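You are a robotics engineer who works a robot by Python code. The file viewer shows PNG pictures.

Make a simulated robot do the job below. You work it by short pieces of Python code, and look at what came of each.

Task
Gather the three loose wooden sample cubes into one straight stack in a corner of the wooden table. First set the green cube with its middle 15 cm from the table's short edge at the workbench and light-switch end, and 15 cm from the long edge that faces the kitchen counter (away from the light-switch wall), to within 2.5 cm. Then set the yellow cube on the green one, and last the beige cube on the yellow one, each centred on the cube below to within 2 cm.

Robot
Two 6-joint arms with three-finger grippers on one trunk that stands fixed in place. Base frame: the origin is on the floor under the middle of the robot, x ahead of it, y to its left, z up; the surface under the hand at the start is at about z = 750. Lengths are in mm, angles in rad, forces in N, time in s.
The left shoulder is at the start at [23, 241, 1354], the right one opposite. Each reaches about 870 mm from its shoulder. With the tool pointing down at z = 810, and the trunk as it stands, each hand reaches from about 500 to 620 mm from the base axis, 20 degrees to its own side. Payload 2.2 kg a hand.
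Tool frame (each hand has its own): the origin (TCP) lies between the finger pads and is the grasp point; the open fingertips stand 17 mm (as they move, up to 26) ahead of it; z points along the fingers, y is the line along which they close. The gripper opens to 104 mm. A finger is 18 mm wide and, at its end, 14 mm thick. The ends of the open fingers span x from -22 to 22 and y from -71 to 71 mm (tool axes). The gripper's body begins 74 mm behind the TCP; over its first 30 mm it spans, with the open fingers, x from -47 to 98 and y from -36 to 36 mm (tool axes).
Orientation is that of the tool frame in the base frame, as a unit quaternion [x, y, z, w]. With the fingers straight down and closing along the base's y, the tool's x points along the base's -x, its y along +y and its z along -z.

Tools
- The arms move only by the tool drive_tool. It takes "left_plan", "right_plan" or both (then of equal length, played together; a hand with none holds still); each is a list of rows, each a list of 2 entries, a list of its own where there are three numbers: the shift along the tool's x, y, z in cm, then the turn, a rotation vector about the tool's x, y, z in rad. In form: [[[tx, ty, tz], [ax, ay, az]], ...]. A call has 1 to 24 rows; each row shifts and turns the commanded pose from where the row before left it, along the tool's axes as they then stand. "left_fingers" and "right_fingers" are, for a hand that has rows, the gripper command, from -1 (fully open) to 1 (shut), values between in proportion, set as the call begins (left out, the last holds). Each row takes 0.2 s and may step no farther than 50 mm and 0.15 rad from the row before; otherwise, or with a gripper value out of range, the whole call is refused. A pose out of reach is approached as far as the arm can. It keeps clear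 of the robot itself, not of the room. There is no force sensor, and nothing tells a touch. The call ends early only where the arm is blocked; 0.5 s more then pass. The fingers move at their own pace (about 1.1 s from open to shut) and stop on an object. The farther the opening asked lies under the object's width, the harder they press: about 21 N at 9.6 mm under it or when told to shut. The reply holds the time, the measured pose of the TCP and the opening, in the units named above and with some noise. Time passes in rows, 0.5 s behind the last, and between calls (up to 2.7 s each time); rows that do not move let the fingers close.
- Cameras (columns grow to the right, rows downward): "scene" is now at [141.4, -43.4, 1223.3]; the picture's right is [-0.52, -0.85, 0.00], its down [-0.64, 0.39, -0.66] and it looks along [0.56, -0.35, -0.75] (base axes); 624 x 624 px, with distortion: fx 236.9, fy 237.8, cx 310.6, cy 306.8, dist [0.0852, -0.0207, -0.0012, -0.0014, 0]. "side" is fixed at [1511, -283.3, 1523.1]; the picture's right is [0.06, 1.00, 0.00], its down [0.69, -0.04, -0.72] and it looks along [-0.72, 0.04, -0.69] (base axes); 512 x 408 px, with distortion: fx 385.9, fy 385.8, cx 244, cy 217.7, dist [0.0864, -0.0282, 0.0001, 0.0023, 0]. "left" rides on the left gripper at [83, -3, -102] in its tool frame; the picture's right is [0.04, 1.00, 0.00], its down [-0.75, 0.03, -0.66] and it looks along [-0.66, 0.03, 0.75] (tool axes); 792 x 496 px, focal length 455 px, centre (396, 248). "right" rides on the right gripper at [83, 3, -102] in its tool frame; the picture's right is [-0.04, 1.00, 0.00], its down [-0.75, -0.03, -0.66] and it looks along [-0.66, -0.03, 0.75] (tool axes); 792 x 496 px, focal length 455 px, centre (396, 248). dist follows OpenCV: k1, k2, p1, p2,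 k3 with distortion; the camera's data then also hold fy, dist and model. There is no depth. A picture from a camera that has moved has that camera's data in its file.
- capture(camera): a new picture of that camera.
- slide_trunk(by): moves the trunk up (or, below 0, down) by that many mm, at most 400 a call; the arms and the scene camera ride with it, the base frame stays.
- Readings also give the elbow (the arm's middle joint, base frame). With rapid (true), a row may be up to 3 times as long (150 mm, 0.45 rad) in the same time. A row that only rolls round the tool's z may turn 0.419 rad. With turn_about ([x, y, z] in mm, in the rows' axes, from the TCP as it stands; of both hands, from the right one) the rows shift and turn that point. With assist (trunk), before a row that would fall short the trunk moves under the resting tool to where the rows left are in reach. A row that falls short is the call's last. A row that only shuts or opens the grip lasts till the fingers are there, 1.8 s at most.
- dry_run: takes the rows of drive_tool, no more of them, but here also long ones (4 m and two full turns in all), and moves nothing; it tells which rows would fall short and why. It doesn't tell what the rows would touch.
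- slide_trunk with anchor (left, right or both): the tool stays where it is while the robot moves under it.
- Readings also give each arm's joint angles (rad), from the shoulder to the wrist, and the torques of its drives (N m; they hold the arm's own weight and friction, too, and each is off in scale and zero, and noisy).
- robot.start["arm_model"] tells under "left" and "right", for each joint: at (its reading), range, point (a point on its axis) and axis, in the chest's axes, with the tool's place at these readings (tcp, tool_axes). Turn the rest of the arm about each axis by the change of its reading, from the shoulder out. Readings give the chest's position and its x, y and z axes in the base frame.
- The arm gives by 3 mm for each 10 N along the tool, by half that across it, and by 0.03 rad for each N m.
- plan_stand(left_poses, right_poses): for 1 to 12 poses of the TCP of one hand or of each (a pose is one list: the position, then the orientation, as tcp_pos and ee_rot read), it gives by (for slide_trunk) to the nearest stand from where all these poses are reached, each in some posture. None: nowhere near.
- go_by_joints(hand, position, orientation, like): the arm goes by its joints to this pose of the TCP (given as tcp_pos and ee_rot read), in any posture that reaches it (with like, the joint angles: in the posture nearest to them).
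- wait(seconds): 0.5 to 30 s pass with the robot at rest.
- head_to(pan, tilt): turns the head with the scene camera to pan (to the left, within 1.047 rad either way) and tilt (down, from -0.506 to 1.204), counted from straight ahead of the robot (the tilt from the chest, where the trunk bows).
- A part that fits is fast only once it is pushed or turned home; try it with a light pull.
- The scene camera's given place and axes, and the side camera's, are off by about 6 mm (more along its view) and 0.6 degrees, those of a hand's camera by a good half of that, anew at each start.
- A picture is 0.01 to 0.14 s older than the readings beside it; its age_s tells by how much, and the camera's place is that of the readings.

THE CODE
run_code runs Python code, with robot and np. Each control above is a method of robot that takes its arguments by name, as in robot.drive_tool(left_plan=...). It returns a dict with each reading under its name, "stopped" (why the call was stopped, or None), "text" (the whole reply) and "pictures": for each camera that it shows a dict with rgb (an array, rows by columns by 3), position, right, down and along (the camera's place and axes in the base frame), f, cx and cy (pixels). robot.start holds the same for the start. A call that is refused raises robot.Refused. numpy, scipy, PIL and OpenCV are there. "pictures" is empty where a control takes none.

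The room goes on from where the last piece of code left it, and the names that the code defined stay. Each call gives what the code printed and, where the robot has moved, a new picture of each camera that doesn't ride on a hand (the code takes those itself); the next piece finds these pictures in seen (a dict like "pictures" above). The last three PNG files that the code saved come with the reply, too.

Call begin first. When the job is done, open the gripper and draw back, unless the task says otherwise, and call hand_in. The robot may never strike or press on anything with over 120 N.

Request:
begin()

```text
The code runs in /workdir/runs/start0.
time: 0.0
left_tcp_pos: [501.0, 242.8, 944.6]
left_ee_rot: [-0.001, 1.0, 0.0, 0.0]
left_width: 104.3
left_joint angles: [0.457, 0.0, 0.0, 1.538, 0.0, -1.984, 0.0]
left_joint torques: [17.35, -0.73, -0.66, 8.38, -0.24, 0.32, 0.02]
left_elbow: [198.5, 240.2, 1055.9]
right_tcp_pos: [387.0, -456.6, 1048.6]
right_ee_rot: [0.0, 1.0, 0.0, -0.001]
right_width: 104.1
right_joint angles: [0.202, 0.932, 0.0, 1.901, 1.012, -1.951, 0.284]
right_joint torques: [9.41, 12.15, -1.53, 5.35, 0.1, 0.08, 0.1]
right_elbow: [91.2, -514.5, 1160.0]
trunk travel left (down, up): [-546.0, 196.0]
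chest position: [2.7, 0.4, 1354.2]
chest axes: [[0.9999, 0.0, -0.0109], [0.0, 1.0, 0.0001], [0.0109, -0.0001, 0.9999]]
head pan, tilt: [-0.553, 0.845]
at 0 s; pictures: scene, side
```

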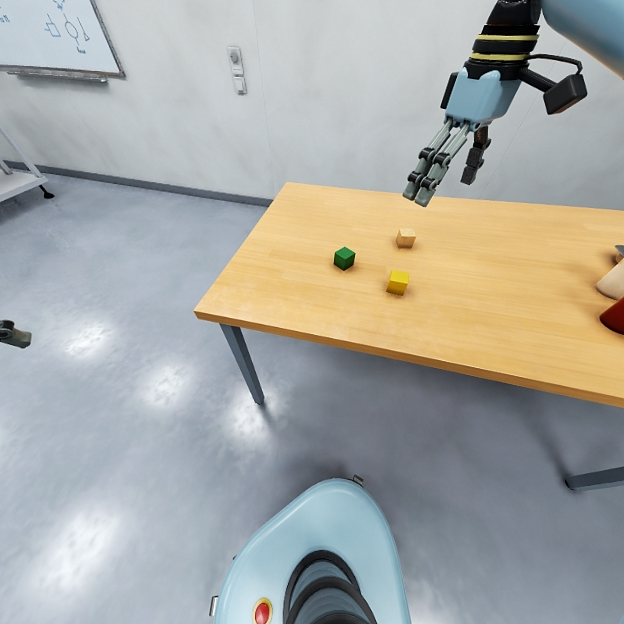

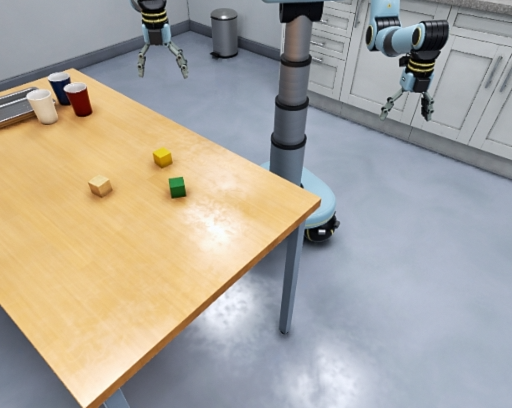

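```python
import numpy as np, cv2
from PIL import Image
s=robot.start
print(s.keys())
for k,v in s['pictures'].items():
    print(k,{a:(b if a!='rgb' else b.shape) for a,b in v.items()})
print(s['arm_model'])
def save(p,name,scale=1,crop=None):
    im=Image.fromarray(p['rgb'])
    if crop: im=im.crop(crop)
    im=im.resize((int(im.width*scale),int(im.height*scale)),Image.LANCZOS)
    im.save(name)
save(s['pictures']['scene'],'a.png',2)
save(s['pictures']['side'],'b.png',2.5)
```

```text
dict_keys(['stopped', 'text', 'time', 'left_tcp_pos', 'left_ee_rot', 'left_width', 'left_joint angles', 'left_joint torques', 'left_elbow', 'right_tcp_pos', 'right_ee_rot', 'right_width', 'right_joint angles', 'right_joint torques', 'right_elbow', 'trunk travel left (down, up)', 'chest position', 'chest axes', 'head pan, tilt', 'pictures', 'arm_model'])
scene {'position': array([ 141.4,  -43.4, 1223.3]), 'right': array([-5.248e-01, -8.512e-01,  1.000e-04]), 'down': array([-0.6369,  0.3926, -0.6635]), 'along': array([ 0.5647, -0.3483, -0.7482]), 'f': 236.9, 'cx': 310.6, 'cy': 306.8, 'fy': 237.8, 'dist': array([ 0.0852, -0.0207, -0.0012, -0.0014,  0.    ]), 'model': 'radial', 'age_s': 0.087, 'rgb': (624, 624, 3)}
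right {'position': array([ 303.4, -454.2, 1151.1]), 'right': array([0.04  , 0.9992, 0.0018]), 'down': array([ 0.7554, -0.0314,  0.6545]), 'along': array([ 0.6541, -0.0247, -0.756 ]), 'f': 455.3, 'cx': 396.0, 'cy': 248.0, 'age_s': 0.112, 'rgb': (496, 792, 3)}
left {'position': array([ 418.4,  238.3, 1046.2]), 'right': array([-4.140e-02,  9.992e-01,  6.000e-04]), 'down': array([0.7536, 0.0308, 0.6567]), 'along': array([ 0.656 ,  0.0276, -0.7542]), 'f': 455.3, 'cx': 396.0, 'cy': 248.0, 'age_s': 0.115, 'rgb': (496, 792, 3)}
side {'position': array([1511. , -283.3, 1523.1]), 'right': array([0.0611, 0.9981, 0.    ]), 'down': array([ 0.6932, -0.0425, -0.7195]), 'along': array([-0.7182,  0.044 , -0.6945]), 'f': 385.9, 'cx': 244.0, 'cy': 217.7, 'fy': 385.8, 'dist': array([ 0.0864, -0.0282,  0.0001,  0.0023,  0.    ]), 'model': 'radial', 'age_s': 0.104, 'rgb': (408, 512, 3)}
{'left': {'at': [0.45797, 0.00017, 0.0, 1.53746, 0.00017, -1.98479, 0.00017], 'range': [[-1.15192, 2.96706], [-0.40143, 2.56563], [0.0, 0.0], [0.03491, 2.51327], [-2.86234, 2.86234], [-2.00713, 2.00713], [-3.00197, 3.00197]], 'point': [[19.5, 170.4, 0.2], [19.5, 241.4, 0.2], [65.1, 241.4, -92.1], [198.7, 241.4, -294.1], [303.6, 241.4, -280.0], [499.8, 241.4, -191.2], [500.4, 241.4, -246.2]], 'axis': [[0.0, -1.0, 0.0001], [0.8968, 0.0001, 0.4425], [0.0, 0.0, 0.0], [0.0001, -1.0, 0.0], [-0.911, -0.0001, -0.4123], [0.0, -1.0, 0.0001], [-0.011, 0.0001, 0.9999]], 'slides': [False, False, False, False, False, False, False], 'tcp': [502.2, 241.4, -403.3], 'tool_axes': [[-0.9999, -0.0002, -0.011], [-0.0002, 1.0, -0.0001], [0.011, -0.0001, -0.9999]]}, 'right': {'at': [0.20316, 0.93183, 0.0, 1.90119, 1.01316, -1.95145, 0.28379], 'range': [[-1.15192, 2.96706], [-0.40143, 2.56563], [0.0, 0.0], [0.03491, 2.51327], [-2.86234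, 2.86234], [-2.00713, 2.00713], [-3.00197, 3.00197]], 'point': [[19.5, -170.0, 0.3], [19.5, -241.0, 0.3], [31.9, -323.7, -59.9], [90.7, -516.5, -194.0], [193.8, -513.2, -170.2], [384.9, -457.1, -88.2], [385.5, -457.1, -143.2]], 'axis': [[0.0, -1.0, 0.0001], [-0.9794, 0.0, -0.2022], [0.0, 0.0, 0.0], [-0.1623, -0.5963, 0.7862], [0.8873, 0.2604, 0.3807], [0.2805, -0.9599, 0.0029], [0.0102, -0.0001, -0.9999]], 'slides': [False, False, False, False, False, False, False], 'tcp': [387.1, -457.1, -300.4], 'tool_axes': [[-0.9999, -0.0004, -0.0102], [-0.0004, 1.0, -0.0001], [0.0102, -0.0001, -0.9999]]}}
at 0 s; pictures: a.png, b.png
```

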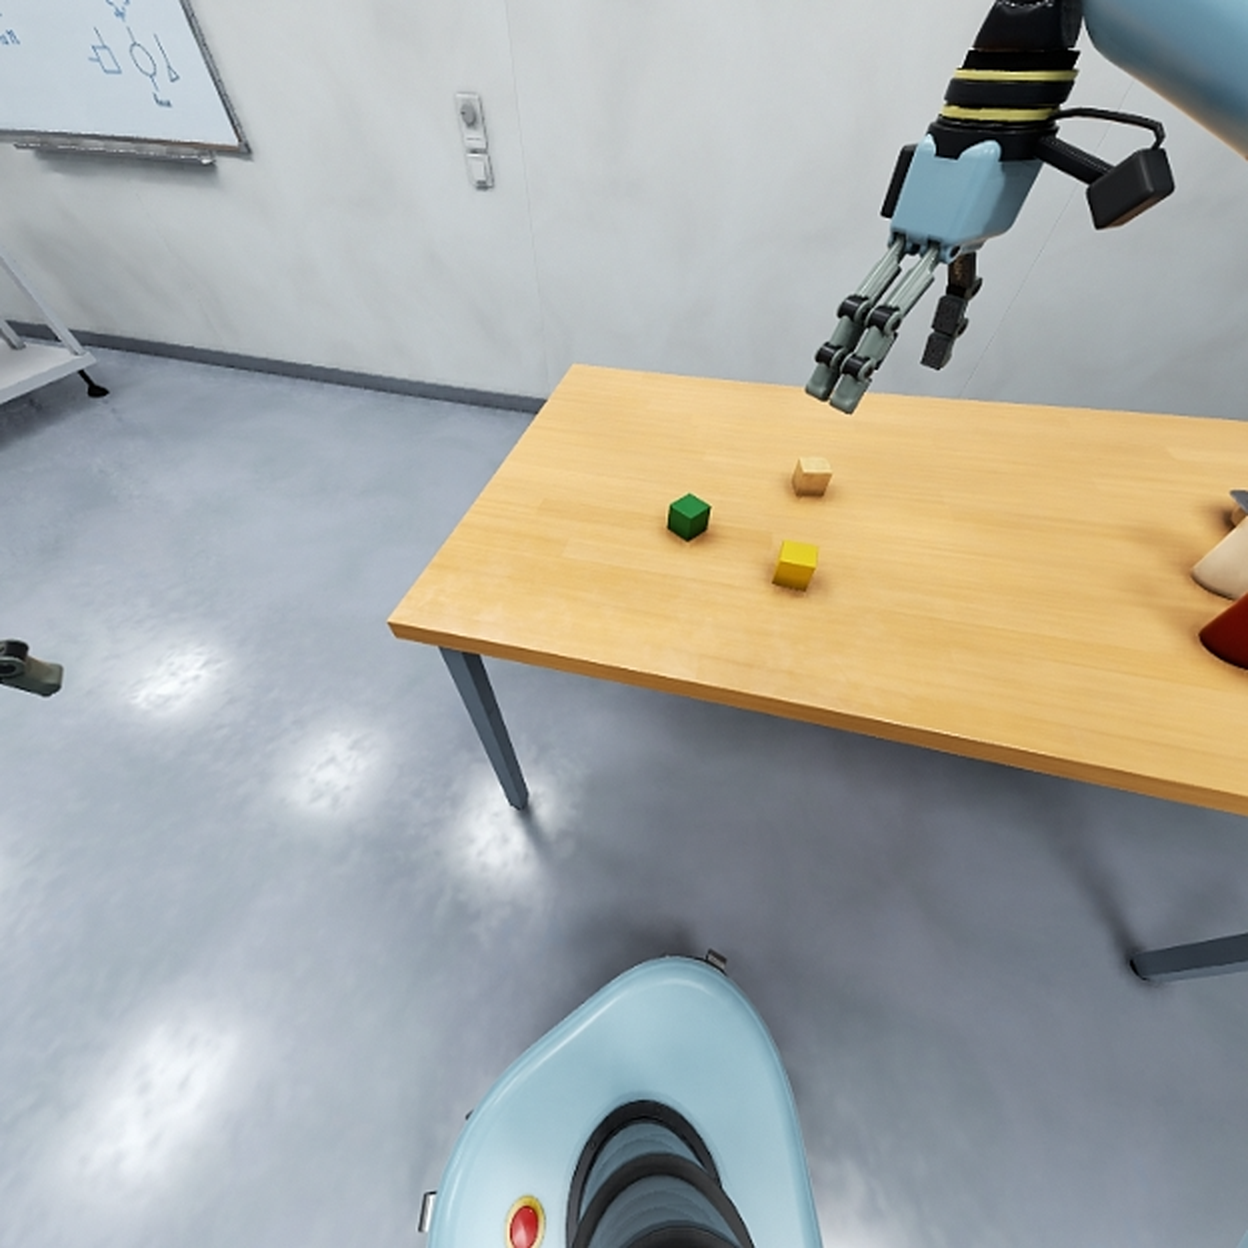

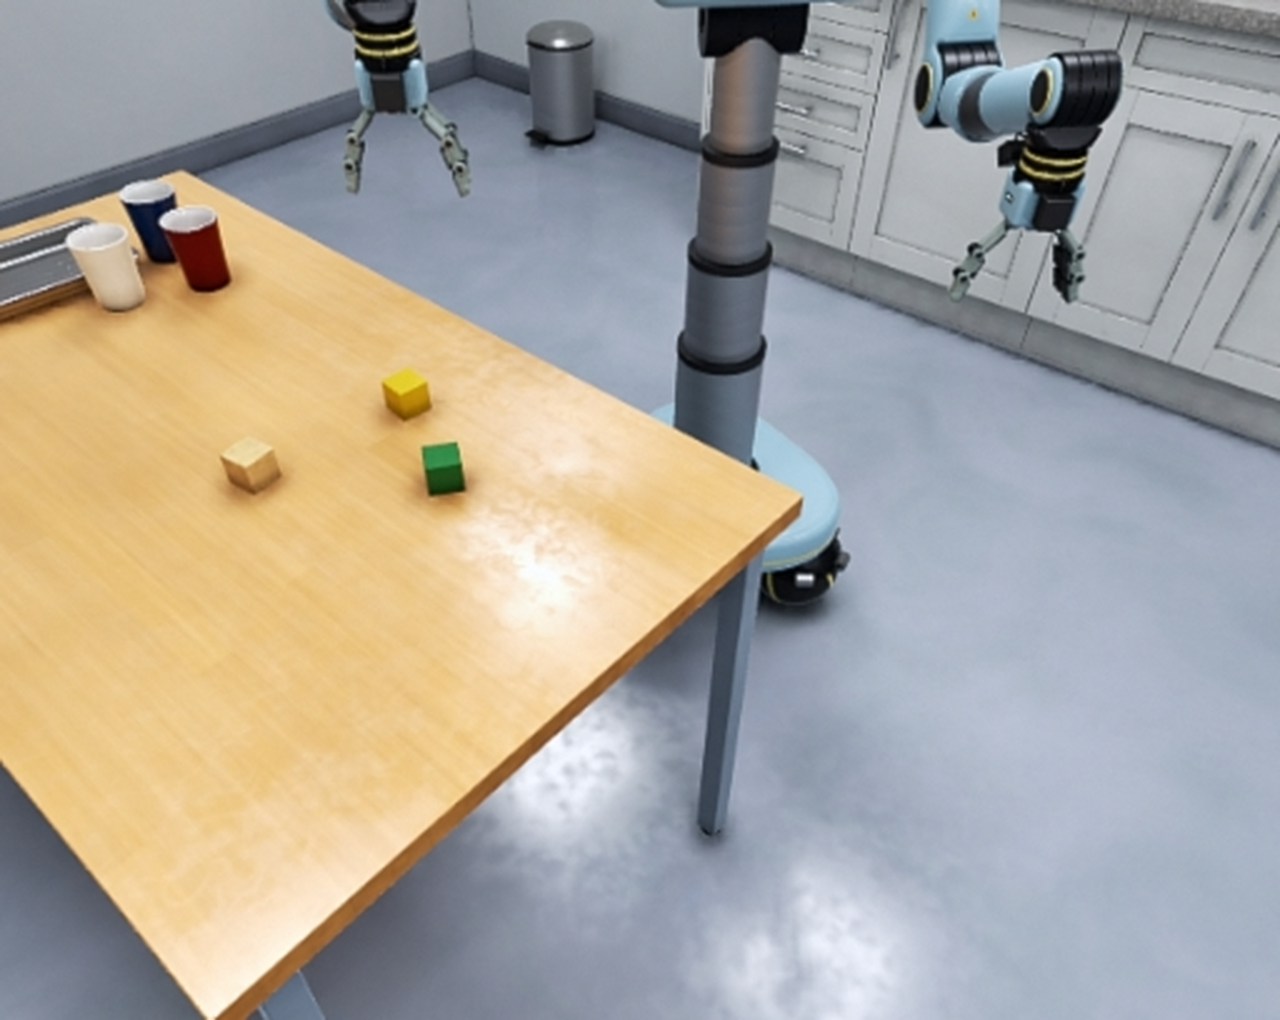

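```python
from scipy.spatial.transform import Rotation as Rot
def ray(p,uv):
    uv=np.array(uv,float).reshape(-1,1,2)
    K=np.array([[p['f'],0,p['cx']],[0,p.get('fy',p['f']),p['cy']],[0,0,1]])
    d=np.array(p.get('dist',np.zeros(5)),float)
    n=cv2.undistortPointsIter(uv,K,d,None,None,(3,100,1e-9)).reshape(-1,2)
    r=n[:,:1]*p['right']+n[:,1:]*p['down']+p['along']
    r=r/np.linalg.norm(r,axis=1,keepdims=True)
    return r[0] if len(r)==1 else r
def onz(p,uv,z):
    r=np.atleast_2d(ray(p,uv)); t=(z-p['position'][2])/r[:,2]
    o=p['position']+t[:,None]*r
    return o[0] if len(o)==1 else o
def proj(p,X):
    X=np.atleast_2d(np.array(X,float))-p['position']
    c=np.stack([X@p['right'],X@p['down'],X@p['along']],1)
    K=np.array([[p['f'],0,p['cx']],[0,p.get('fy',p['f']),p['cy']],[0,0,1]])
    d=np.array(p.get('dist',np.zeros(5)),float)
    return cv2.projectPoints(c,np.zeros(3),np.zeros(3),K,d)[0].reshape(-1,2)
def tri(obs):
    A=np.zeros((3,3));b=np.zeros(3)
    for p,uv in obs:
        r=ray(p,uv);M=np.eye(3)-np.outer(r,r);A+=M;b+=M@p['position']
    X=np.linalg.solve(A,b)
    return X,[np.linalg.norm(np.cross(X-p['position'],ray(p,uv))) for p,uv in obs]
np.set_printoptions(precision=3,suppress=True)
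sc=s['pictures']['scene'];sd=s['pictures']['side']
for n,a,b in [('c0',(388,623),(802,498)),('c1',(574,364),(214,1020)),('g',(689,505),(441,453)),('y',(798,553),(405,380)),('b',(813,466),(249,451))]:
    a=np.array(a)/2-.25;b=np.array(b)/2.5-.3
    print(n,tri([(sc,a),(sd,b)]),onz(sc,a,750),onz(sd,b,750))
print(onz(sd,np.array((182,171))/2.5,750), onz(sc,np.array((1248,790))/2,750))
save(s['pictures']['left'],'a.png',1.3)
save(s['pictures']['right'],'b.png',1.3)
```

```text
c0 (array([643.694,   0.954, 749.744]), [np.float64(0.5821709787716883), np.float64(0.5821709787716569)]) [643.216   0.355 750.   ] [643.909   1.47  750.   ]
c1 (array([1207.641, -565.186,  761.02 ]), [np.float64(5.562136851808872), np.float64(5.562136851809318)]) [1237.109 -585.313  750.   ] [1205.605 -563.481  750.   ]
g (array([ 590.417, -433.583,  800.692]), [np.float64(3.7538963602417903), np.float64(3.7538963602418955)]) [ 645.413 -485.821  750.   ] [ 529.399 -440.397  750.   ]
y (array([ 429.902, -491.305,  798.721]), [np.float64(4.944719368721733), np.float64(4.94471936872181)]) [ 463.81  -550.412  750.   ] [ 363.41  -500.467  750.   ]
b (array([ 568.501, -662.463,  798.226]), [np.float64(4.910148030198793), np.float64(4.910148030198696)]) [ 619.302 -741.943  750.   ] [ 511.961 -682.34   750.   ]
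[-331.706 -966.519  750.   ] [  -3.651 -652.486  750.   ]
at 0 s; pictures: a.png, b.png
```

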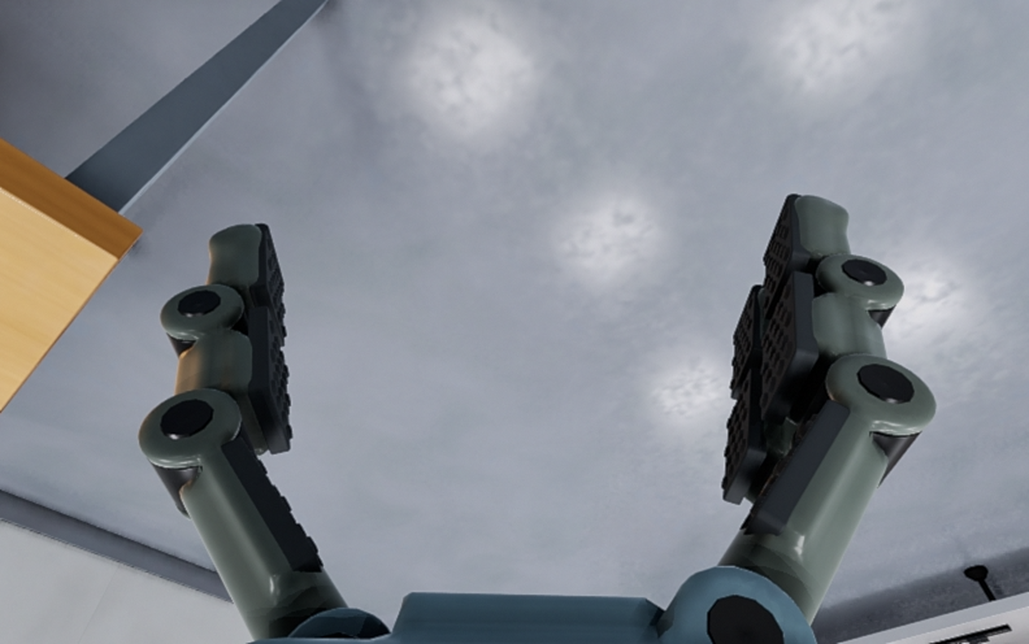

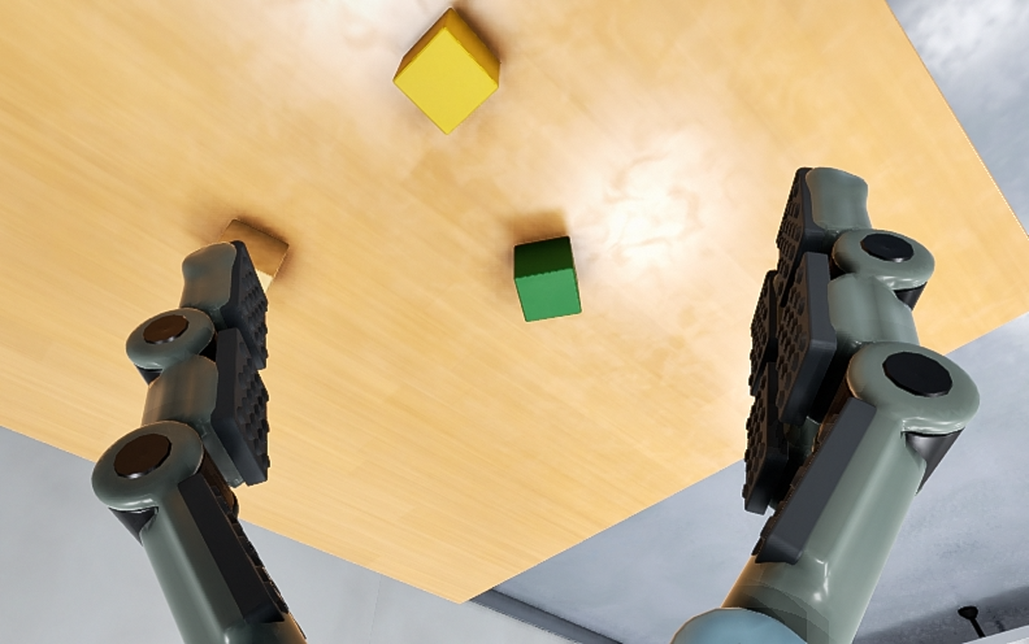

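```python
r=robot.head_to(pan=0.6,tilt=0.3)
p=robot.capture(camera='scene')['pictures']['scene'];save(p,'a.png',1.5)
r=robot.head_to(pan=-1.0,tilt=0.4)
p=robot.capture(camera='scene')['pictures']['scene'];save(p,'b.png',1.5)
r=robot.head_to(pan=-0.45,tilt=0.75)
print(r['text'])
save(s['pictures']['right'],'c.png',3,(130,0,530,300))
```

```text
time: 5.2
left_tcp_pos: [501.0, 242.8, 944.6]
left_ee_rot: [-0.001, 1.0, 0.0, 0.0]
left_width: 104.3
left_joint angles: [0.457, 0.0, 0.0, 1.538, 0.0, -1.984, 0.0]
left_joint torques: [17.3, -0.48, -0.7, 8.5, -0.21, 0.32, 0.04]
left_elbow: [198.5, 240.2, 1055.9]
right_tcp_pos: [387.0, -456.6, 1048.6]
right_ee_rot: [0.0, 1.0, 0.0, -0.001]
right_width: 104.1
right_joint angles: [0.202, 0.932, 0.0, 1.901, 1.012, -1.951, 0.284]
right_joint torques: [9.39, 12.69, -1.65, 5.22, 0.29, 0.04, 0.15]
right_elbow: [91.2, -514.5, 1160.0]
trunk travel left (down, up): [-546.0, 196.0]
chest position: [2.7, 0.4, 1354.2]
chest axes: [[0.9999, 0.0, -0.0109], [0.0, 1.0, 0.0001], [0.0109, -0.0001, 0.9999]]
head pan, tilt: [-0.449, 0.75]
at 5 s; pictures: scene, side, a.png, b.png, c.png
```

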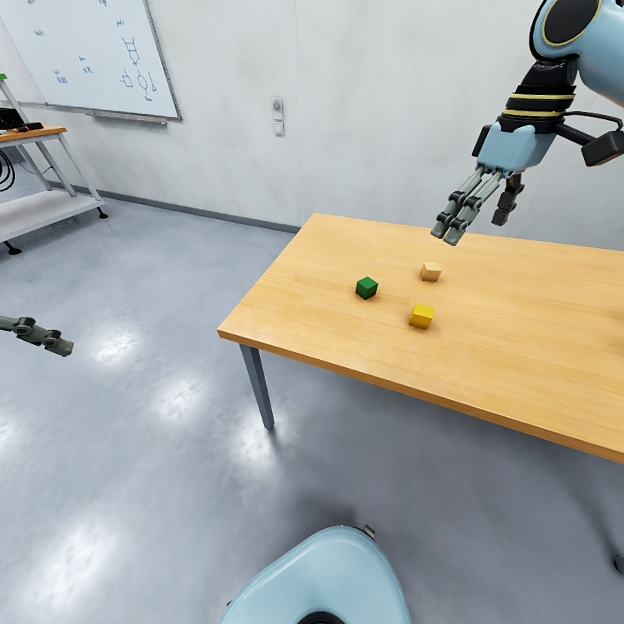

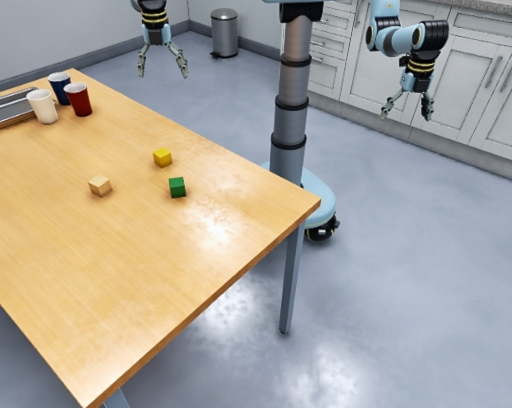

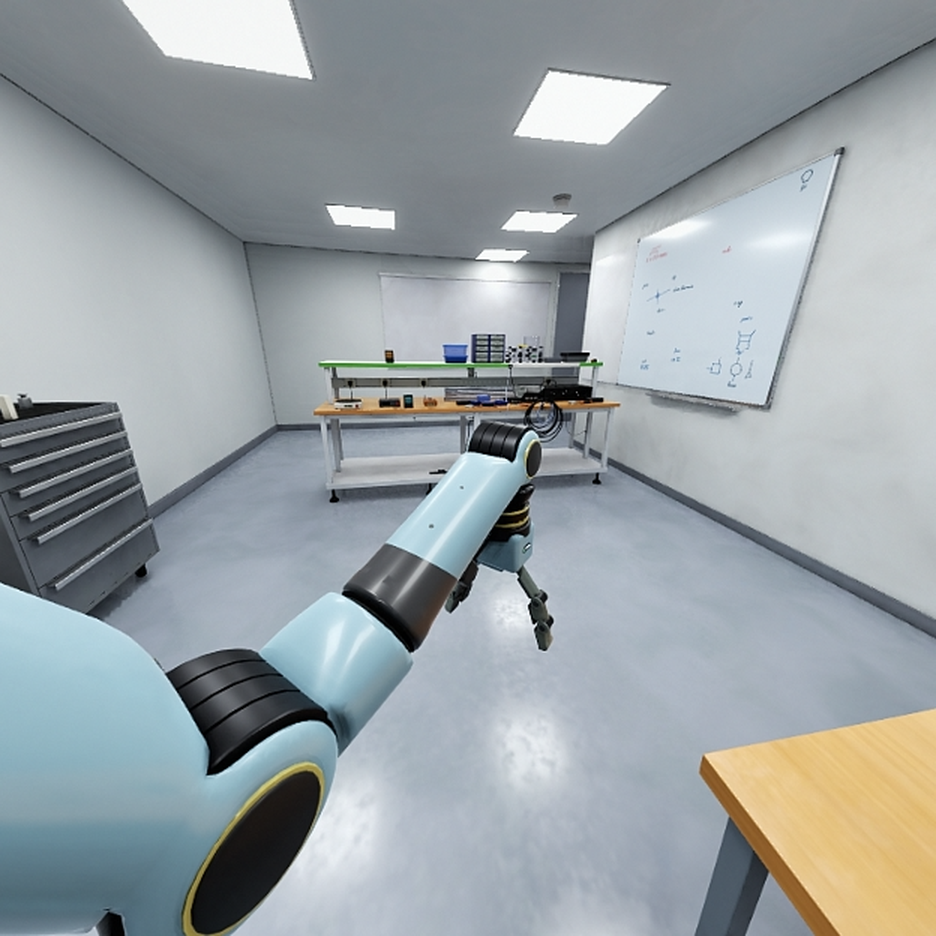

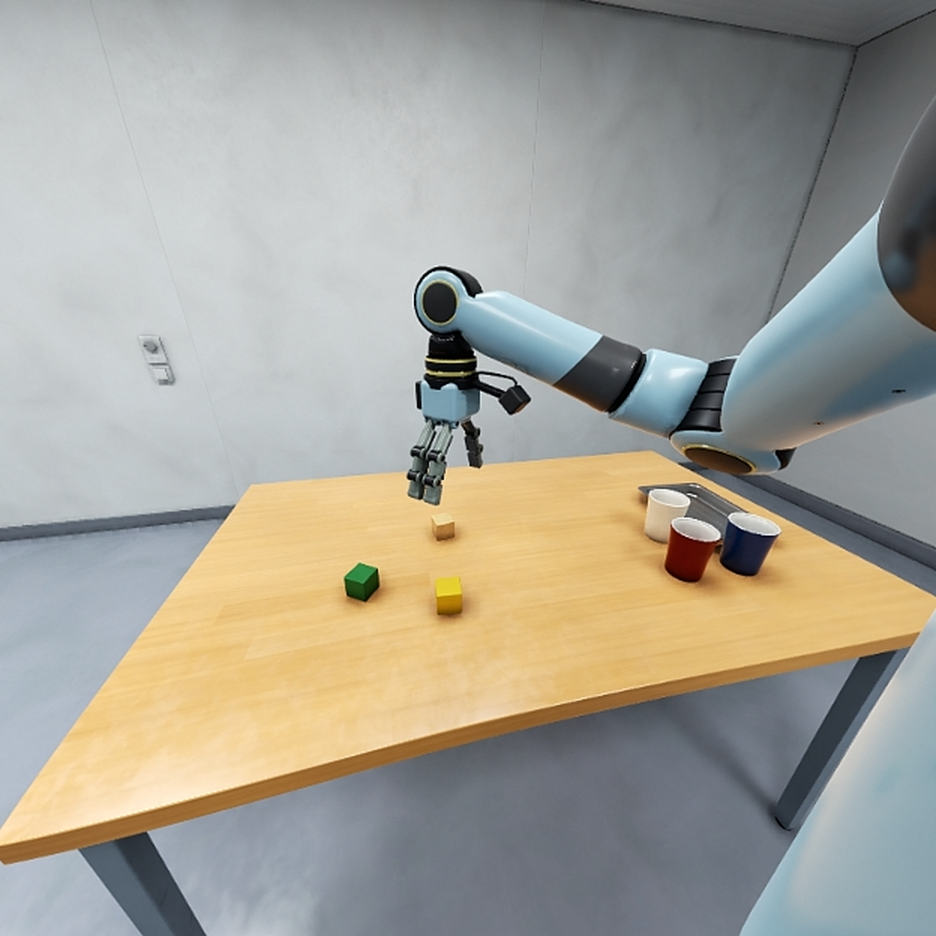

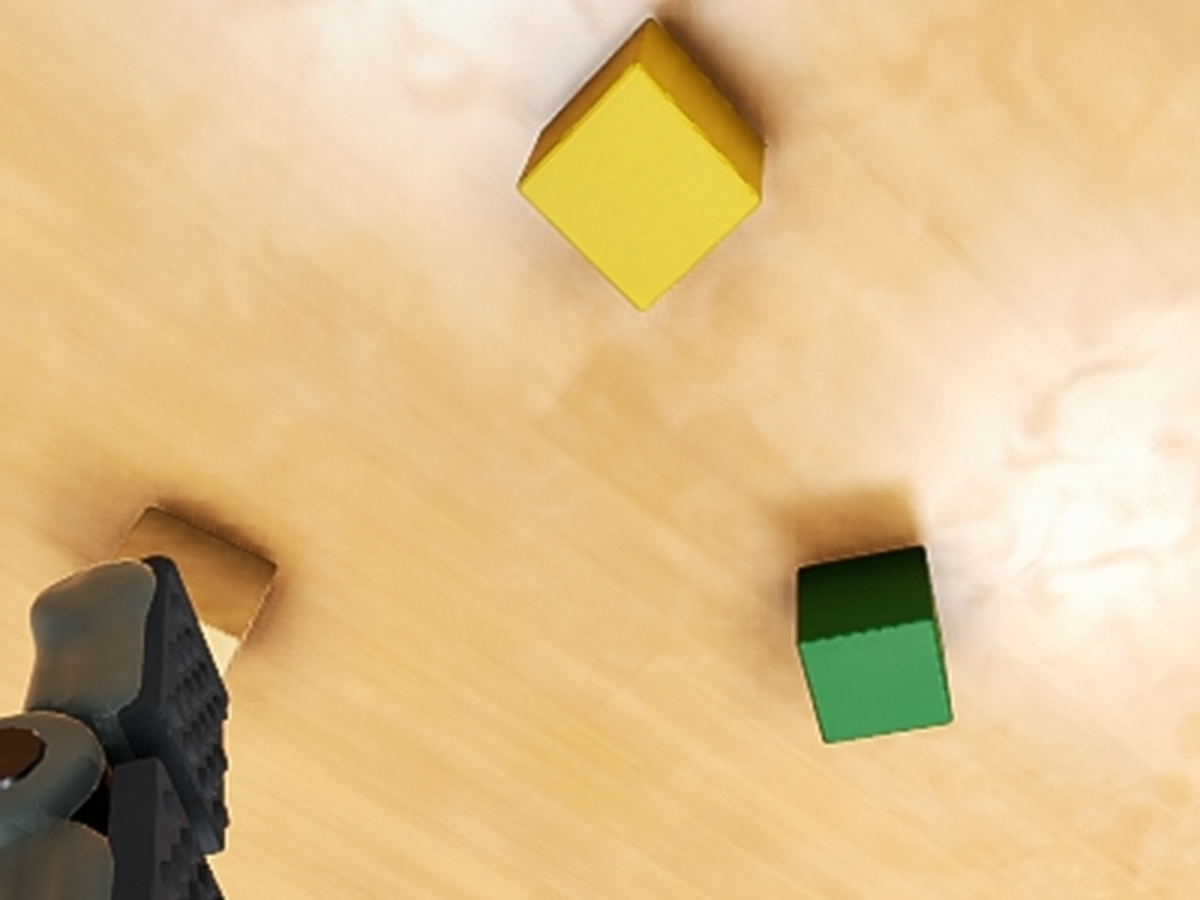

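```python
from scipy.optimize import least_squares
pr=s['pictures']['right']
def c2(uv,scale,off): return (np.array(uv,float)+.5)/scale-.5+np.array(off)
Yt=c2([(638,62),(762,200),(643,312),(517,186)],3,(130,0))
Gt=c2([(798,644),(936,618),(954,722),(825,745)],3,(130,0))
for z in (790,795,800):
  for T in (Yt,Gt):
    X=onz(pr,T,z);e=np.roll(X,-1,0)-X
    print(z,X.mean(0),np.linalg.norm(e,axis=1),np.degrees(np.arctan2(e[:,1],e[:,0])))
print(onz(pr,c2([(798,567),(925,544)],3,(130,0)),750))
print(onz(pr,c2([(652,16),(766,144)],3,(130,0)),750), onz(pr,Yt,795))
print(onz(pr,c2([(150,505),(277,566)],3,(130,0)),750))
print(onz(pr,Gt,795))
print(onz(pr,np.array([(884,0),(1029,250),(1029,312),(461,603),(240,520),(0,428)])/1.3,750))
def Rdown(yaw):
    return Rot.from_euler('z',yaw)*Rot.from_quat([0,1,0,0])
def pose(p,R): return list(map(float,p))+list(map(float,R.as_quat()))
for nm,ps in [('g',[pose([590,-433,775],Rdown(-0.2)),pose([590,-433,900],Rdown(-0.2))]),('t',[pose([644,-211,775],Rdown(0)),pose([644,-211,950],Rdown(0))]),('y',[pose([430,-491,775],Rdown(-0.78)),pose([430,-491,900],Rdown(-0.78))]),('b',[pose([568,-662,775],Rdown(-0.5)),pose([568,-662,900],Rdown(-0.5))])]:
    print(nm,robot.plan_stand(right_poses=ps)['text'])
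```

```text
790 [ 425.328 -499.544  790.   ] [44.468 44.854 45.174 44.659] [  39.561  -49.995 -140.686  129.102]
790 [ 589.763 -438.298  790.   ] [45.872 44.837 45.552 44.921] [ 100.816    9.409  -79.07  -170.181]
795 [ 423.64  -498.916  795.   ] [43.852 44.233 44.549 44.04 ] [  39.561  -49.995 -140.686  129.102]
795 [ 585.798 -438.518  795.   ] [45.237 44.216 44.921 44.299] [ 100.816    9.409  -79.07  -170.181]
800 [ 421.952 -498.288  800.   ] [43.237 43.612 43.923 43.422] [  39.561  -49.995 -140.686  129.102]
800 [ 581.833 -438.738  800.   ] [44.601 43.595 44.291 43.677] [ 100.816    9.409  -79.07  -170.181]
[[ 568.305 -464.374  750.   ]
 [ 560.694 -420.266  750.   ]]
[[ 392.881 -496.097  750.   ]
 [ 426.63  -467.656  750.   ]] [[ 392.683 -495.866  795.   ]
 [ 426.491 -467.936  795.   ]
 [ 454.926 -501.818  795.   ]
 [ 420.46  -530.043  795.   ]]
[[ 534.514 -681.442  750.   ]
 [ 560.411 -645.806  750.   ]]
[[ 568.224 -464.43   795.   ]
 [ 559.735 -419.998  795.   ]
 [ 603.357 -412.769  795.   ]
 [ 611.874 -456.876  795.   ]]
[[  399.973  -232.004   750.   ]
 [  590.083   -46.999   750.   ]
 [  657.181   -12.273   750.   ]
 [ 1210.684  -571.511   750.   ]
 [  964.817  -826.058   750.   ]
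 [  775.411 -1017.148   750.   ]]
g by: None
t by: None
y by: -200.0
b by: None
at 5 s; pictures: scene, side
```

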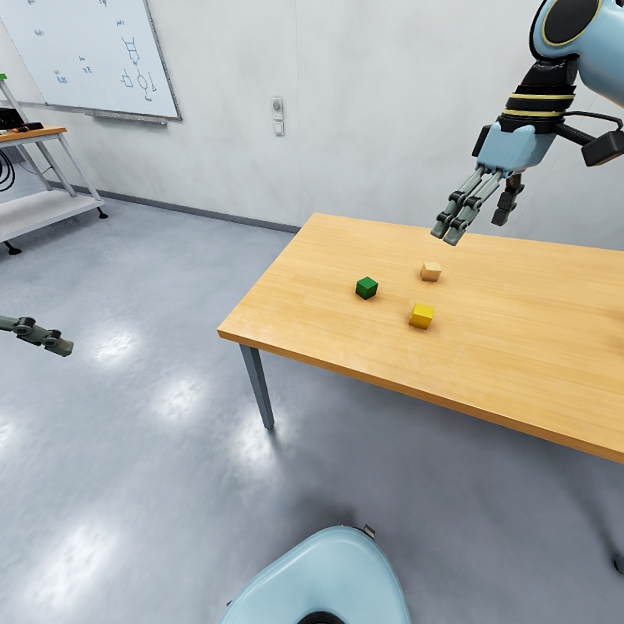

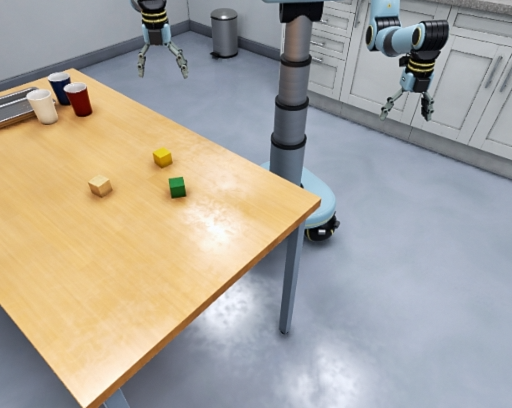

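```python
def Rt(yaw,tilt):
    # fingers lean outward (toward yaw direction) by tilt
    return Rot.from_euler('z',yaw)*Rot.from_euler('y',-tilt)*Rot.from_quat([0,1,0,0])
print(Rt(0,0.5).as_matrix())
D=np.radians
spots={'g':([586,-438],10),'t':([644,-211],0),'y':([424,-499],-50),'b':([566,-677],-36)}
for nm,(xy,yw) in spots.items():
    for tl in (0,10,20,30,40,50):
        out=[]
        for z in (775,820,870,950):
            out.append(robot.plan_stand(right_poses=[pose(xy+[z],Rt(D(yw),D(tl)))])['text'])
        print(nm,tl,out)
```

```text
[[-0.878  0.     0.479]
 [ 0.     1.     0.   ]
 [-0.479  0.    -0.878]]
g 0 ['by: -200.0', 'by: -200.0', 'by: -100.0', 'by: -100.0']
g 10 ['by: -300.0', 'by: -400.0', 'by: -200.0', 'by: -100.0']
g 20 ['by: -300.0', 'by: -200.0', 'by: -200.0', 'by: -200.0']
g 30 ['by: -200.0', 'by: -200.0', 'by: -200.0', 'by: -100.0']
g 40 ['by: -200.0', 'by: -200.0', 'by: -100.0', 'by: -100.0']
g 50 ['by: -200.0', 'by: -200.0', 'by: -100.0', 'by: 0.0']
t 0 ['by: -200.0', 'by: -200.0', 'by: -200.0', 'by: -100.0']
t 10 ['by: -300.0', 'by: -200.0', 'by: -200.0', 'by: -100.0']
t 20 ['by: -300.0', 'by: -300.0', 'by: -200.0', 'by: -200.0']
t 30 ['by: -200.0', 'by: -200.0', 'by: -200.0', 'by: -100.0']
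t 40 ['by: -200.0', 'by: -200.0', 'by: -100.0', 'by: -100.0']
t 50 ['by: -200.0', 'by: -200.0', 'by: -100.0', 'by: 0.0']
y 0 ['by: -200.0', 'by: -100.0', 'by: -100.0', 'by: 0.0']
y 10 ['by: -100.0', 'by: -100.0', 'by: 0.0', 'by: 0.0']
y 20 ['by: -100.0', 'by: 0.0', 'by: 0.0', 'by: 0.0']
y 30 ['by: -100.0', 'by: 0.0', 'by: 0.0', 'by: 0.0']
y 40 ['by: -100.0', 'by: 0.0', 'by: 0.0', 'by: 0.0']
y 50 ['by: -100.0', 'by: 0.0', 'by: 0.0', 'by: 0.0']
b 0 ['by: None', 'by: None', 'by: None', 'by: None']
b 10 ['by: -500.0', 'by: -400.0', 'by: -400.0', 'by: None']
b 20 ['by: -500.0', 'by: -400.0', 'by: -400.0', 'by: -300.0']
b 30 ['by: -500.0', 'by: -400.0', 'by: -400.0', 'by: -300.0']
b 40 ['by: -400.0', 'by: -300.0', 'by: -300.0', 'by: -300.0']
b 50 ['by: -300.0', 'by: -300.0', 'by: -300.0', 'by: -200.0']
at 5 s; pictures: scene, side
```

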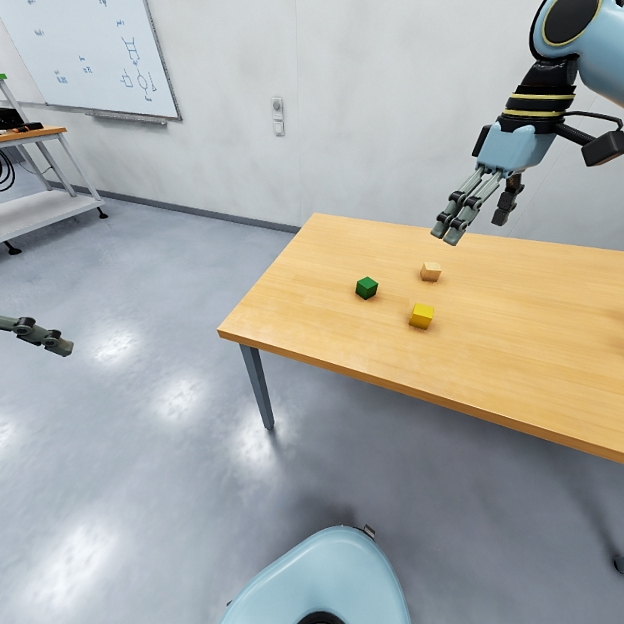

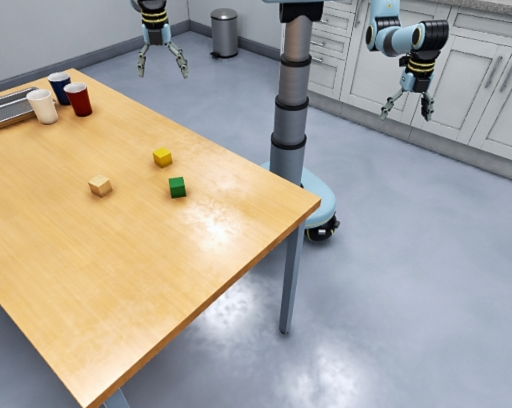

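```python
AM=s['arm_model']['right']
q0=np.array(AM['at']);PT=np.array(AM['point']);AX=np.array(AM['axis']);RG=np.array(AM['range'])
TC=np.array(AM['tcp']);TA=np.array(AM['tool_axes']).T
act=[0,1,3,4,5,6]
def fk(q,cp,ca):
    R=np.eye(3);t=np.zeros(3);pts={}
    for i in act:
        pts[i]=cp+ca@(R@PT[i]+t)
        Ri=Rot.from_rotvec(AX[i]/np.linalg.norm(AX[i])*(q[i]-q0[i])).as_matrix()
        t=t+R@(PT[i]-Ri@PT[i]);R=R@Ri
    return cp+ca@(R@TC+t),ca@R@TA,pts
CP0=np.array(s['chest position']);CA0=np.array(s['chest axes']).T
print(fk(np.array(s['right_joint angles']),CP0,CA0))
def ik(p,R,dz,qi,cp=None,ca=None):
    cp=CP0+[0,0,dz] if cp is None else cp; ca=CA0 if ca is None else ca
    Rm=R.as_matrix()
    def f(x):
        q=np.zeros(7);q[act]=x
        P,M,_=fk(q,cp,ca)
        return np.r_[P-p,200*Rot.from_matrix(M@Rm.T).as_rotvec()]
    x0=np.clip(np.array(qi)[act],RG[act,0]+1e-3,RG[act,1]-1e-3)
    r=least_squares(f,x0,bounds=(RG[act,0],RG[act,1]),max_nfev=60)
    q=np.zeros(7);q[act]=r.x
    return q,np.linalg.norm(r.fun),fk(q,cp,ca)[2]
for nm,uv in [('red',(208,282)),('blue',(160,255)),('white',(122,300))]:
    print(nm,onz(sd,np.array(uv)/2.5,750))
for dz in (-250,-300,-350,-400):
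  for tl in (10,20,30):
    print('dz',dz,'tilt',tl)
    for nm,z in (('g',772),('g',900),('y',772),('y',900),('t',772),('t',950),('b',772),('b',900)):
        xy,yw=spots[nm]
        q,e,pts=ik(np.array(xy+[z]),Rt(D(yw),D(tl)),dz,q0)
        print('  ',nm,z,round(e,1),q[act].round(2),pts[3].round())
```

```text
(array([ 386.278, -456.966, 1049.147]), array([[-1.   ,  0.   , -0.001],
       [ 0.   ,  1.   , -0.001],
       [ 0.001, -0.001, -1.   ]]), {0: array([  22.201, -169.6  , 1354.27 ]), 1: array([  22.201, -240.6  , 1354.263]), 3: array([  91.041, -516.115, 1159.145]), 4: array([ 194.42 , -512.833, 1181.687]), 5: array([ 386.506, -456.766, 1261.349]), 6: array([ 386.477, -456.818, 1206.348])})
red [  81.365 -828.409  750.   ]
blue [  -8.887 -923.698  750.   ]
white [ 132.382 -942.934  750.   ]
dz -250 tilt 10
   g 772 0.0 [ 0.73  0.43  1.2   0.41 -1.78 -0.32] [ 251. -385.  890.]
   g 900 10.4 [ 0.91  0.47  1.29  0.44 -2.01 -0.29] [ 280. -396.  937.]
   y 772 0.0 [ 0.21  0.87  1.8   0.76 -1.82  1.01] [  96. -502.  892.]
   y 900 7.6 [ 0.41  1.03  1.89  1.   -2.01  1.1 ] [ 119. -535.  954.]
   t 772 0.0 [ 0.86 -0.06  1.07 -0.05 -1.75  0.03] [ 299. -221.  901.]
   t 950 18.6 [ 1.14 -0.06  1.08 -0.04 -2.01  0.03] [ 345. -220.  987.]
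   b 772 6.4 [ 1.23  0.67  0.18  0.22 -1.28 -0.03] [ 286. -453. 1040.]
   b 900 0.0 [ 1.37  0.69  0.35  0.14 -1.59 -0.03] [ 287. -459. 1079.]
dz -250 tilt 20
   g 772 0.0 [ 0.6   0.5   1.36  0.54 -1.64 -0.26] [ 216. -405.  871.]
   g 900 0.0 [ 0.81  0.53  1.45  0.57 -1.92 -0.21] [ 255. -415.  919.]
   y 772 0.0 [ 0.12  0.87  1.92  0.61 -1.74  1.07] [  76. -504.  888.]
   y 900 0.0 [ 0.36  1.01  2.    0.83 -2.    1.12] [ 114. -531.  943.]
   t 772 0.0 [ 0.73 -0.06  1.28 -0.06 -1.65  0.02] [ 271. -219.  867.]
   t 950 1.3 [ 1.01 -0.07  1.36 -0.06 -2.01  0.02] [ 327. -217.  945.]
   b 772 0.0 [ 0.87  0.72  0.73  0.41 -1.35  0.11] [ 238. -466.  957.]
   b 900 0.0 [ 1.03  0.76  0.87  0.37 -1.63  0.11] [ 250. -477.  999.]
dz -250 tilt 30
   g 772 0.0 [ 0.48  0.57  1.48  0.66 -1.45 -0.21] [ 180. -425.  859.]
   g 900 0.0 [ 0.68  0.62  1.58  0.71 -1.73 -0.13] [ 219. -441.  904.]
   y 772 0.0 [ 0.03  0.85  2.01  0.42 -1.67  1.11] [  58. -498.  878.]
   y 900 0.0 [ 0.27  1.04  2.11  0.69 -1.91  1.17] [  96. -536.  943.]
   t 772 0.0 [ 0.61 -0.07  1.44 -0.07 -1.52  0.01] [ 242. -216.  840.]
   t 950 0.0 [ 0.9  -0.08  1.54 -0.08 -1.91  0.  ] [ 308. -214.  914.]
   b 772 0.0 [ 0.65  0.76  0.99  0.48 -1.24  0.24] [ 195. -477.  923.]
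   b 900 0.0 [ 0.82  0.83  1.12  0.47 -1.52  0.23] [ 211. -493.  965.]
dz -300 tilt 10
   g 772 0.0 [ 0.79  0.45  1.25  0.41 -1.9  -0.3 ] [ 262. -389.  857.]
   g 900 30.6 [ 0.97  0.5   1.31  0.48 -2.01 -0.28] [ 286. -404.  905.]
   y 772 0.0 [ 0.29  0.93  1.84  0.84 -1.92  1.05] [ 108. -515.  864.]
   y 900 18.7 [ 0.47  1.13  1.91  1.13 -2.01  1.15] [ 115. -550.  936.]
   t 772 0.0 [ 0.92 -0.06  1.13 -0.05 -1.86  0.03] [ 310. -221.  866.]
   t 950 31.4 [ 1.32 -0.06  0.87 -0.03 -2.01  0.04] [ 361. -222.  996.]
   b 772 1.2 [ 1.33  0.68  0.18  0.17 -1.38 -0.04] [ 289. -456. 1016.]
   b 900 0.0 [ 1.55  0.68  0.22  0.03 -1.59 -0.05] [ 290. -457. 1077.]
dz -300 tilt 20
   g 772 0.0 [ 0.67  0.52  1.41  0.56 -1.75 -0.23] [ 229. -411.  837.]
   g 900 1.8 [ 0.91  0.53  1.44  0.57 -2.01 -0.21] [ 272. -415.  894.]
   y 772 0.0 [ 0.19  0.95  1.97  0.71 -1.83  1.11] [  88. -520.  863.]
   y 900 9.7 [ 0.44  1.1   2.01  0.96 -2.01  1.16] [ 115. -547.  926.]
   t 772 0.0 [ 0.79 -0.07  1.34 -0.06 -1.77  0.02] [ 285. -218.  833.]
   t 950 18.3 [ 1.11 -0.07  1.31 -0.06 -2.01  0.02] [ 341. -217.  924.]
   b 772 0.0 [ 0.9   0.74  0.81  0.41 -1.48  0.13] [ 238. -472.  919.]
   b 900 0.0 [ 1.14  0.75  0.85  0.31 -1.72  0.08] [ 261. -476.  975.]
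dz -300 tilt 30
   g 772 0.0 [ 0.54  0.6   1.54  0.68 -1.56 -0.17] [ 192. -433.  825.]
   g 900 0.0 [ 0.79  0.62  1.58  0.71 -1.84 -0.12] [ 240. -440.  877.]
   y 772 0.0 [ 0.1   0.94  2.07  0.53 -1.76  1.16] [  71. -519.  857.]
   y 900 2.6 [ 0.4   1.07  2.12  0.77 -2.01  1.16] [ 113. -541.  912.]
   t 772 0.0 [ 0.68 -0.07  1.49 -0.07 -1.64  0.01] [ 258. -215.  804.]
   t 950 0.0 [ 1.01 -0.08  1.51 -0.07 -1.99  0.  ] [ 327. -215.  896.]
   b 772 0.0 [ 0.69  0.8   1.07  0.49 -1.36  0.25] [ 197. -486.  887.]
   b 900 0.0 [ 0.93  0.83  1.12  0.44 -1.62  0.2 ] [ 226. -493.  937.]
dz -350 tilt 10
   g 772 0.0 [ 0.87  0.46  1.28  0.41 -2.   -0.3 ] [ 276. -392.  827.]
   g 900 49.1 [ 1.04  0.51  1.3   0.52 -2.01 -0.27] [ 294. -409.  877.]
   y 772 1.7 [ 0.38  0.97  1.87  0.92 -2.01  1.07] [ 120. -524.  835.]
   y 900 31.2 [ 0.55  1.21  1.92  1.24 -2.01  1.17] [ 111. -561.  915.]
   t 772 0.0 [ 0.99 -0.06  1.16 -0.04 -1.96  0.03] [ 323. -220.  838.]
   t 950 33.8 [ 1.56 -0.05  0.56 -0.01 -2.01  0.05] [ 366. -223. 1027.]
   b 772 0.0 [ 1.33  0.69  0.34  0.17 -1.53 -0.02] [ 286. -459.  967.]
   b 900 4.0 [ 1.67  0.67  0.18 -0.05 -1.63 -0.05] [ 287. -454. 1058.]
dz -350 tilt 20
   g 772 0.0 [ 0.75  0.53  1.44  0.57 -1.86 -0.21] [ 245. -415.  807.]
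   g 900 19.7 [ 0.98  0.56  1.45  0.62 -2.01 -0.19] [ 278. -423.  864.]
   y 772 0.0 [ 0.29  1.    1.99  0.79 -1.93  1.13] [ 103. -529.  834.]
   y 900 21.5 [ 0.53  1.19  2.02  1.08 -2.01  1.18] [ 112. -559.  908.]
   t 772 0.0 [ 0.87 -0.07  1.36 -0.06 -1.87  0.01] [ 301. -217.  803.]
   t 950 32.0 [ 1.23 -0.07  1.21 -0.06 -2.01  0.02] [ 354. -218.  915.]
   b 772 0.0 [ 0.97  0.76  0.86  0.39 -1.58  0.12] [ 244. -476.  887.]
   b 900 0.0 [ 1.28  0.74  0.8   0.22 -1.78  0.04] [ 274. -471.  957.]
dz -350 tilt 30
   g 772 0.0 [ 0.63  0.62  1.57  0.7  -1.67 -0.14] [ 209. -439.  793.]
   g 900 0.0 [ 0.91  0.61  1.55  0.7  -1.94 -0.13] [ 263. -436.  854.]
   y 772 0.0 [ 0.2   1.02  2.1   0.64 -1.85  1.18] [  86. -532.  832.]
   y 900 13.4 [ 0.49  1.16  2.12  0.91 -2.01  1.18] [ 112. -556.  897.]
   t 772 0.0 [ 0.76 -0.08  1.53 -0.08 -1.75  0.  ] [ 277. -214.  774.]
   t 950 11.1 [ 1.11 -0.08  1.47 -0.07 -2.01  0.01] [ 341. -215.  877.]
   b 772 0.0 [ 0.76  0.82  1.11  0.48 -1.47  0.25] [ 205. -492.  854.]
   b 900 0.0 [ 1.06  0.81  1.09  0.37 -1.71  0.15] [ 243. -489.  913.]
dz -400 tilt 10
   g 772 19.5 [ 0.93  0.48  1.3   0.46 -2.01 -0.29] [ 283. -400.  795.]
   g 900 52.3 [ 1.68  0.36  0.33  0.06 -2.01 -0.52] [ 339. -361. 1017.]
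   y 772 12.4 [ 0.43  1.08  1.9   1.06 -2.01  1.12] [ 117. -542.  818.]
   y 900 46.0 [ 0.63  1.27  1.92  1.33 -2.01  1.18] [ 106. -569.  890.]
   t 772 8.8 [ 1.08 -0.06  1.13 -0.04 -2.01  0.03] [ 337. -220.  816.]
   t 950 27.5 [ 1.72 -0.05  0.39 -0.   -2.01  0.05] [ 357. -224. 1032.]
   b 772 0.0 [ 1.43  0.69  0.33  0.11 -1.61 -0.03] [ 289. -459.  944.]
   b 900 10.6 [ 1.76  0.66  0.18 -0.11 -1.68 -0.06] [ 283. -451. 1033.]
dz -400 tilt 20
   g 772 0.0 [ 0.85  0.53  1.45  0.57 -1.96 -0.21] [ 263. -415.  780.]
   g 900 36.4 [ 1.05  0.58  1.44  0.65 -2.01 -0.18] [ 286. -428.  836.]
   y 772 3.7 [ 0.4   1.05  2.01  0.88 -2.01  1.14] [ 116. -538.  807.]
   y 900 35.5 [ 0.62  1.26  2.01  1.18 -2.01  1.18] [ 108. -567.  884.]
   t 772 0.0 [ 0.96 -0.07  1.37 -0.06 -1.97  0.01] [ 318. -217.  779.]
   t 950 39.8 [ 1.44 -0.06  0.96 -0.04 -2.01  0.04] [ 366. -221.  935.]
   b 772 0.0 [ 1.07  0.76  0.86  0.34 -1.67  0.1 ] [ 254. -477.  859.]
   b 900 0.0 [ 1.44  0.71  0.69  0.11 -1.81 -0.01] [ 285. -464.  949.]
dz -400 tilt 30
   g 772 0.0 [ 0.73  0.62  1.58  0.71 -1.78 -0.13] [ 228. -441.  764.]
   g 900 5.5 [ 1.03  0.59  1.52  0.68 -2.01 -0.14] [ 280. -433.  831.]
   y 772 0.0 [ 0.33  1.04  2.12  0.71 -1.96  1.16] [ 105. -537.  800.]
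   y 900 26.2 [ 0.59  1.23  2.11  1.02 -2.01  1.18] [ 110. -565.  876.]
   t 772 0.0 [ 0.85 -0.08  1.54 -0.08 -1.85  0.  ] [ 297. -214.  748.]
   t 950 23.2 [ 1.23 -0.07  1.39 -0.07 -2.01  0.01] [ 354. -215.  864.]
   b 772 0.0 [ 0.86  0.83  1.12  0.46 -1.57  0.22] [ 217. -493.  824.]
   b 900 0.0 [ 1.21  0.78  1.02  0.28 -1.78  0.09] [ 262. -481.  895.]
at 5 s; pictures: none, as the robot has not moved
```

```python
from scipy.spatial.transform import Slerp
last=r
def upd(r):
    global last
    if 'right_tcp_pos' in r: last=r
    return r
def cur(): return np.array(last['right_tcp_pos'],float),Rot.from_quat(last['right_ee_rot'])
def rows_to(p0,R0,p1,R1,step=25,astep=0.08):
    p1=np.array(p1,float)
    n=int(max(1,np.ceil(np.linalg.norm(p1-p0)/step),np.ceil((R0.inv()*R1).magnitude()/astep)))
    sl=Slerp([0,1],Rot.concatenate([R0,R1]))
    rows=[];pp,Rp=p0,R0
    for i in range(1,n+1):
        p=p0+(p1-p0)*i/n;R=sl(i/n)
        rows.append([list(map(float,Rp.inv().apply(p-pp)/10)),list(map(float,(Rp.inv()*R).as_rotvec()))])
        pp,Rp=p,R
    return rows
def show(r=None):
    r=r or last
    R=Rot.from_quat(r['right_ee_rot']).as_matrix()
    print('t',r['time'],'stop',r['stopped'],'tcp',np.array(r['right_tcp_pos']),'yaw %.1f tilt %.1f roll %.1f'%(np.degrees(np.arctan2(-R[0,1],R[1,1])),np.degrees(np.arccos(-R[2,2])),np.degrees(np.arcsin(R[2,1]))),'w',r['right_width'],'q',np.array(r['right_joint angles'])[act],'elb',r['right_elbow'],'chest',r['chest position'],'tq',np.array(r['right_joint torques'])[act])
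def check(p1,R1,step=25):
    p0,R0=cur();q=np.array(last['right_joint angles'])
    cp=np.array(last['chest position']);ca=np.array(last['chest axes']).T
    sl=Slerp([0,1],Rot.concatenate([R0,R1]))
    for t in np.linspace(0,1,6)[1:]:
        q,e,pts=ik(p0+(np.array(p1)-p0)*t,sl(t),0,q,cp,ca)
        print('  ',round(e,1),q[act].round(2),pts[3].round())
def dry(p1,R1,step=25):
    p0,R0=cur()
    rows=rows_to(p0,R0,p1,R1,step)
    t=robot.dry_run(right_plan=rows[:24])['text'];print(t);return t
def move(p1,R1,step=25,astep=0.08,fingers=None,quiet=False):
    p0,R0=cur()
    rows=rows_to(p0,R0,p1,R1,step,astep)
    for i in range(0,len(rows),24):
        kw={} if fingers is None else {'right_fingers':fingers}
        r=upd(robot.drive_tool(right_plan=rows[i:i+24],**kw))
        if r['stopped']: print('STOPPED',r['text']);break
    if not quiet: show(r)
    return r
def grip(v,n=1):
    r=upd(robot.drive_tool(right_plan=[[[0,0,0],[0,0,0]]]*n,right_fingers=v));show(r);return r
def cap(c='right'): return robot.capture(camera=c)['pictures'][c]
P1=[500,-380,1150];R1=Rt(D(0),D(25))
check(P1,R1);dry(P1,R1)
P1=[540,-400,1150];R1=Rt(D(0),D(30))
check(P1,R1);dry(P1,R1)
```

```text
0.0 [ 0.27  0.88  1.93  0.96 -1.96  0.3 ] [ 108. -505. 1150.]
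   0.0 [ 0.34  0.82  1.95  0.9  -1.97  0.3 ] [ 126. -492. 1142.]
   0.0 [ 0.4   0.76  1.97  0.84 -1.98  0.29] [ 146. -476. 1135.]
   0.0 [ 0.46  0.68  1.98  0.76 -1.98  0.28] [ 166. -457. 1128.]
   0.0 [ 0.52  0.61  1.98  0.67 -1.98  0.25] [ 186. -437. 1123.]
every row is in reach
   0.0 [ 0.28  0.87  1.91  0.95 -1.95  0.27] [ 111. -503. 1150.]
   0.0 [ 0.36  0.81  1.91  0.87 -1.94  0.26] [ 132. -489. 1142.]
   0.0 [ 0.43  0.74  1.9   0.8  -1.91  0.24] [ 153. -473. 1136.]
   0.0 [ 0.49  0.68  1.89  0.71 -1.88  0.21] [ 174. -455. 1131.]
   0.0 [ 0.55  0.61  1.87  0.63 -1.83  0.17] [ 194. -436. 1128.]
every row is in reach
at 5 s; pictures: scene, side
```

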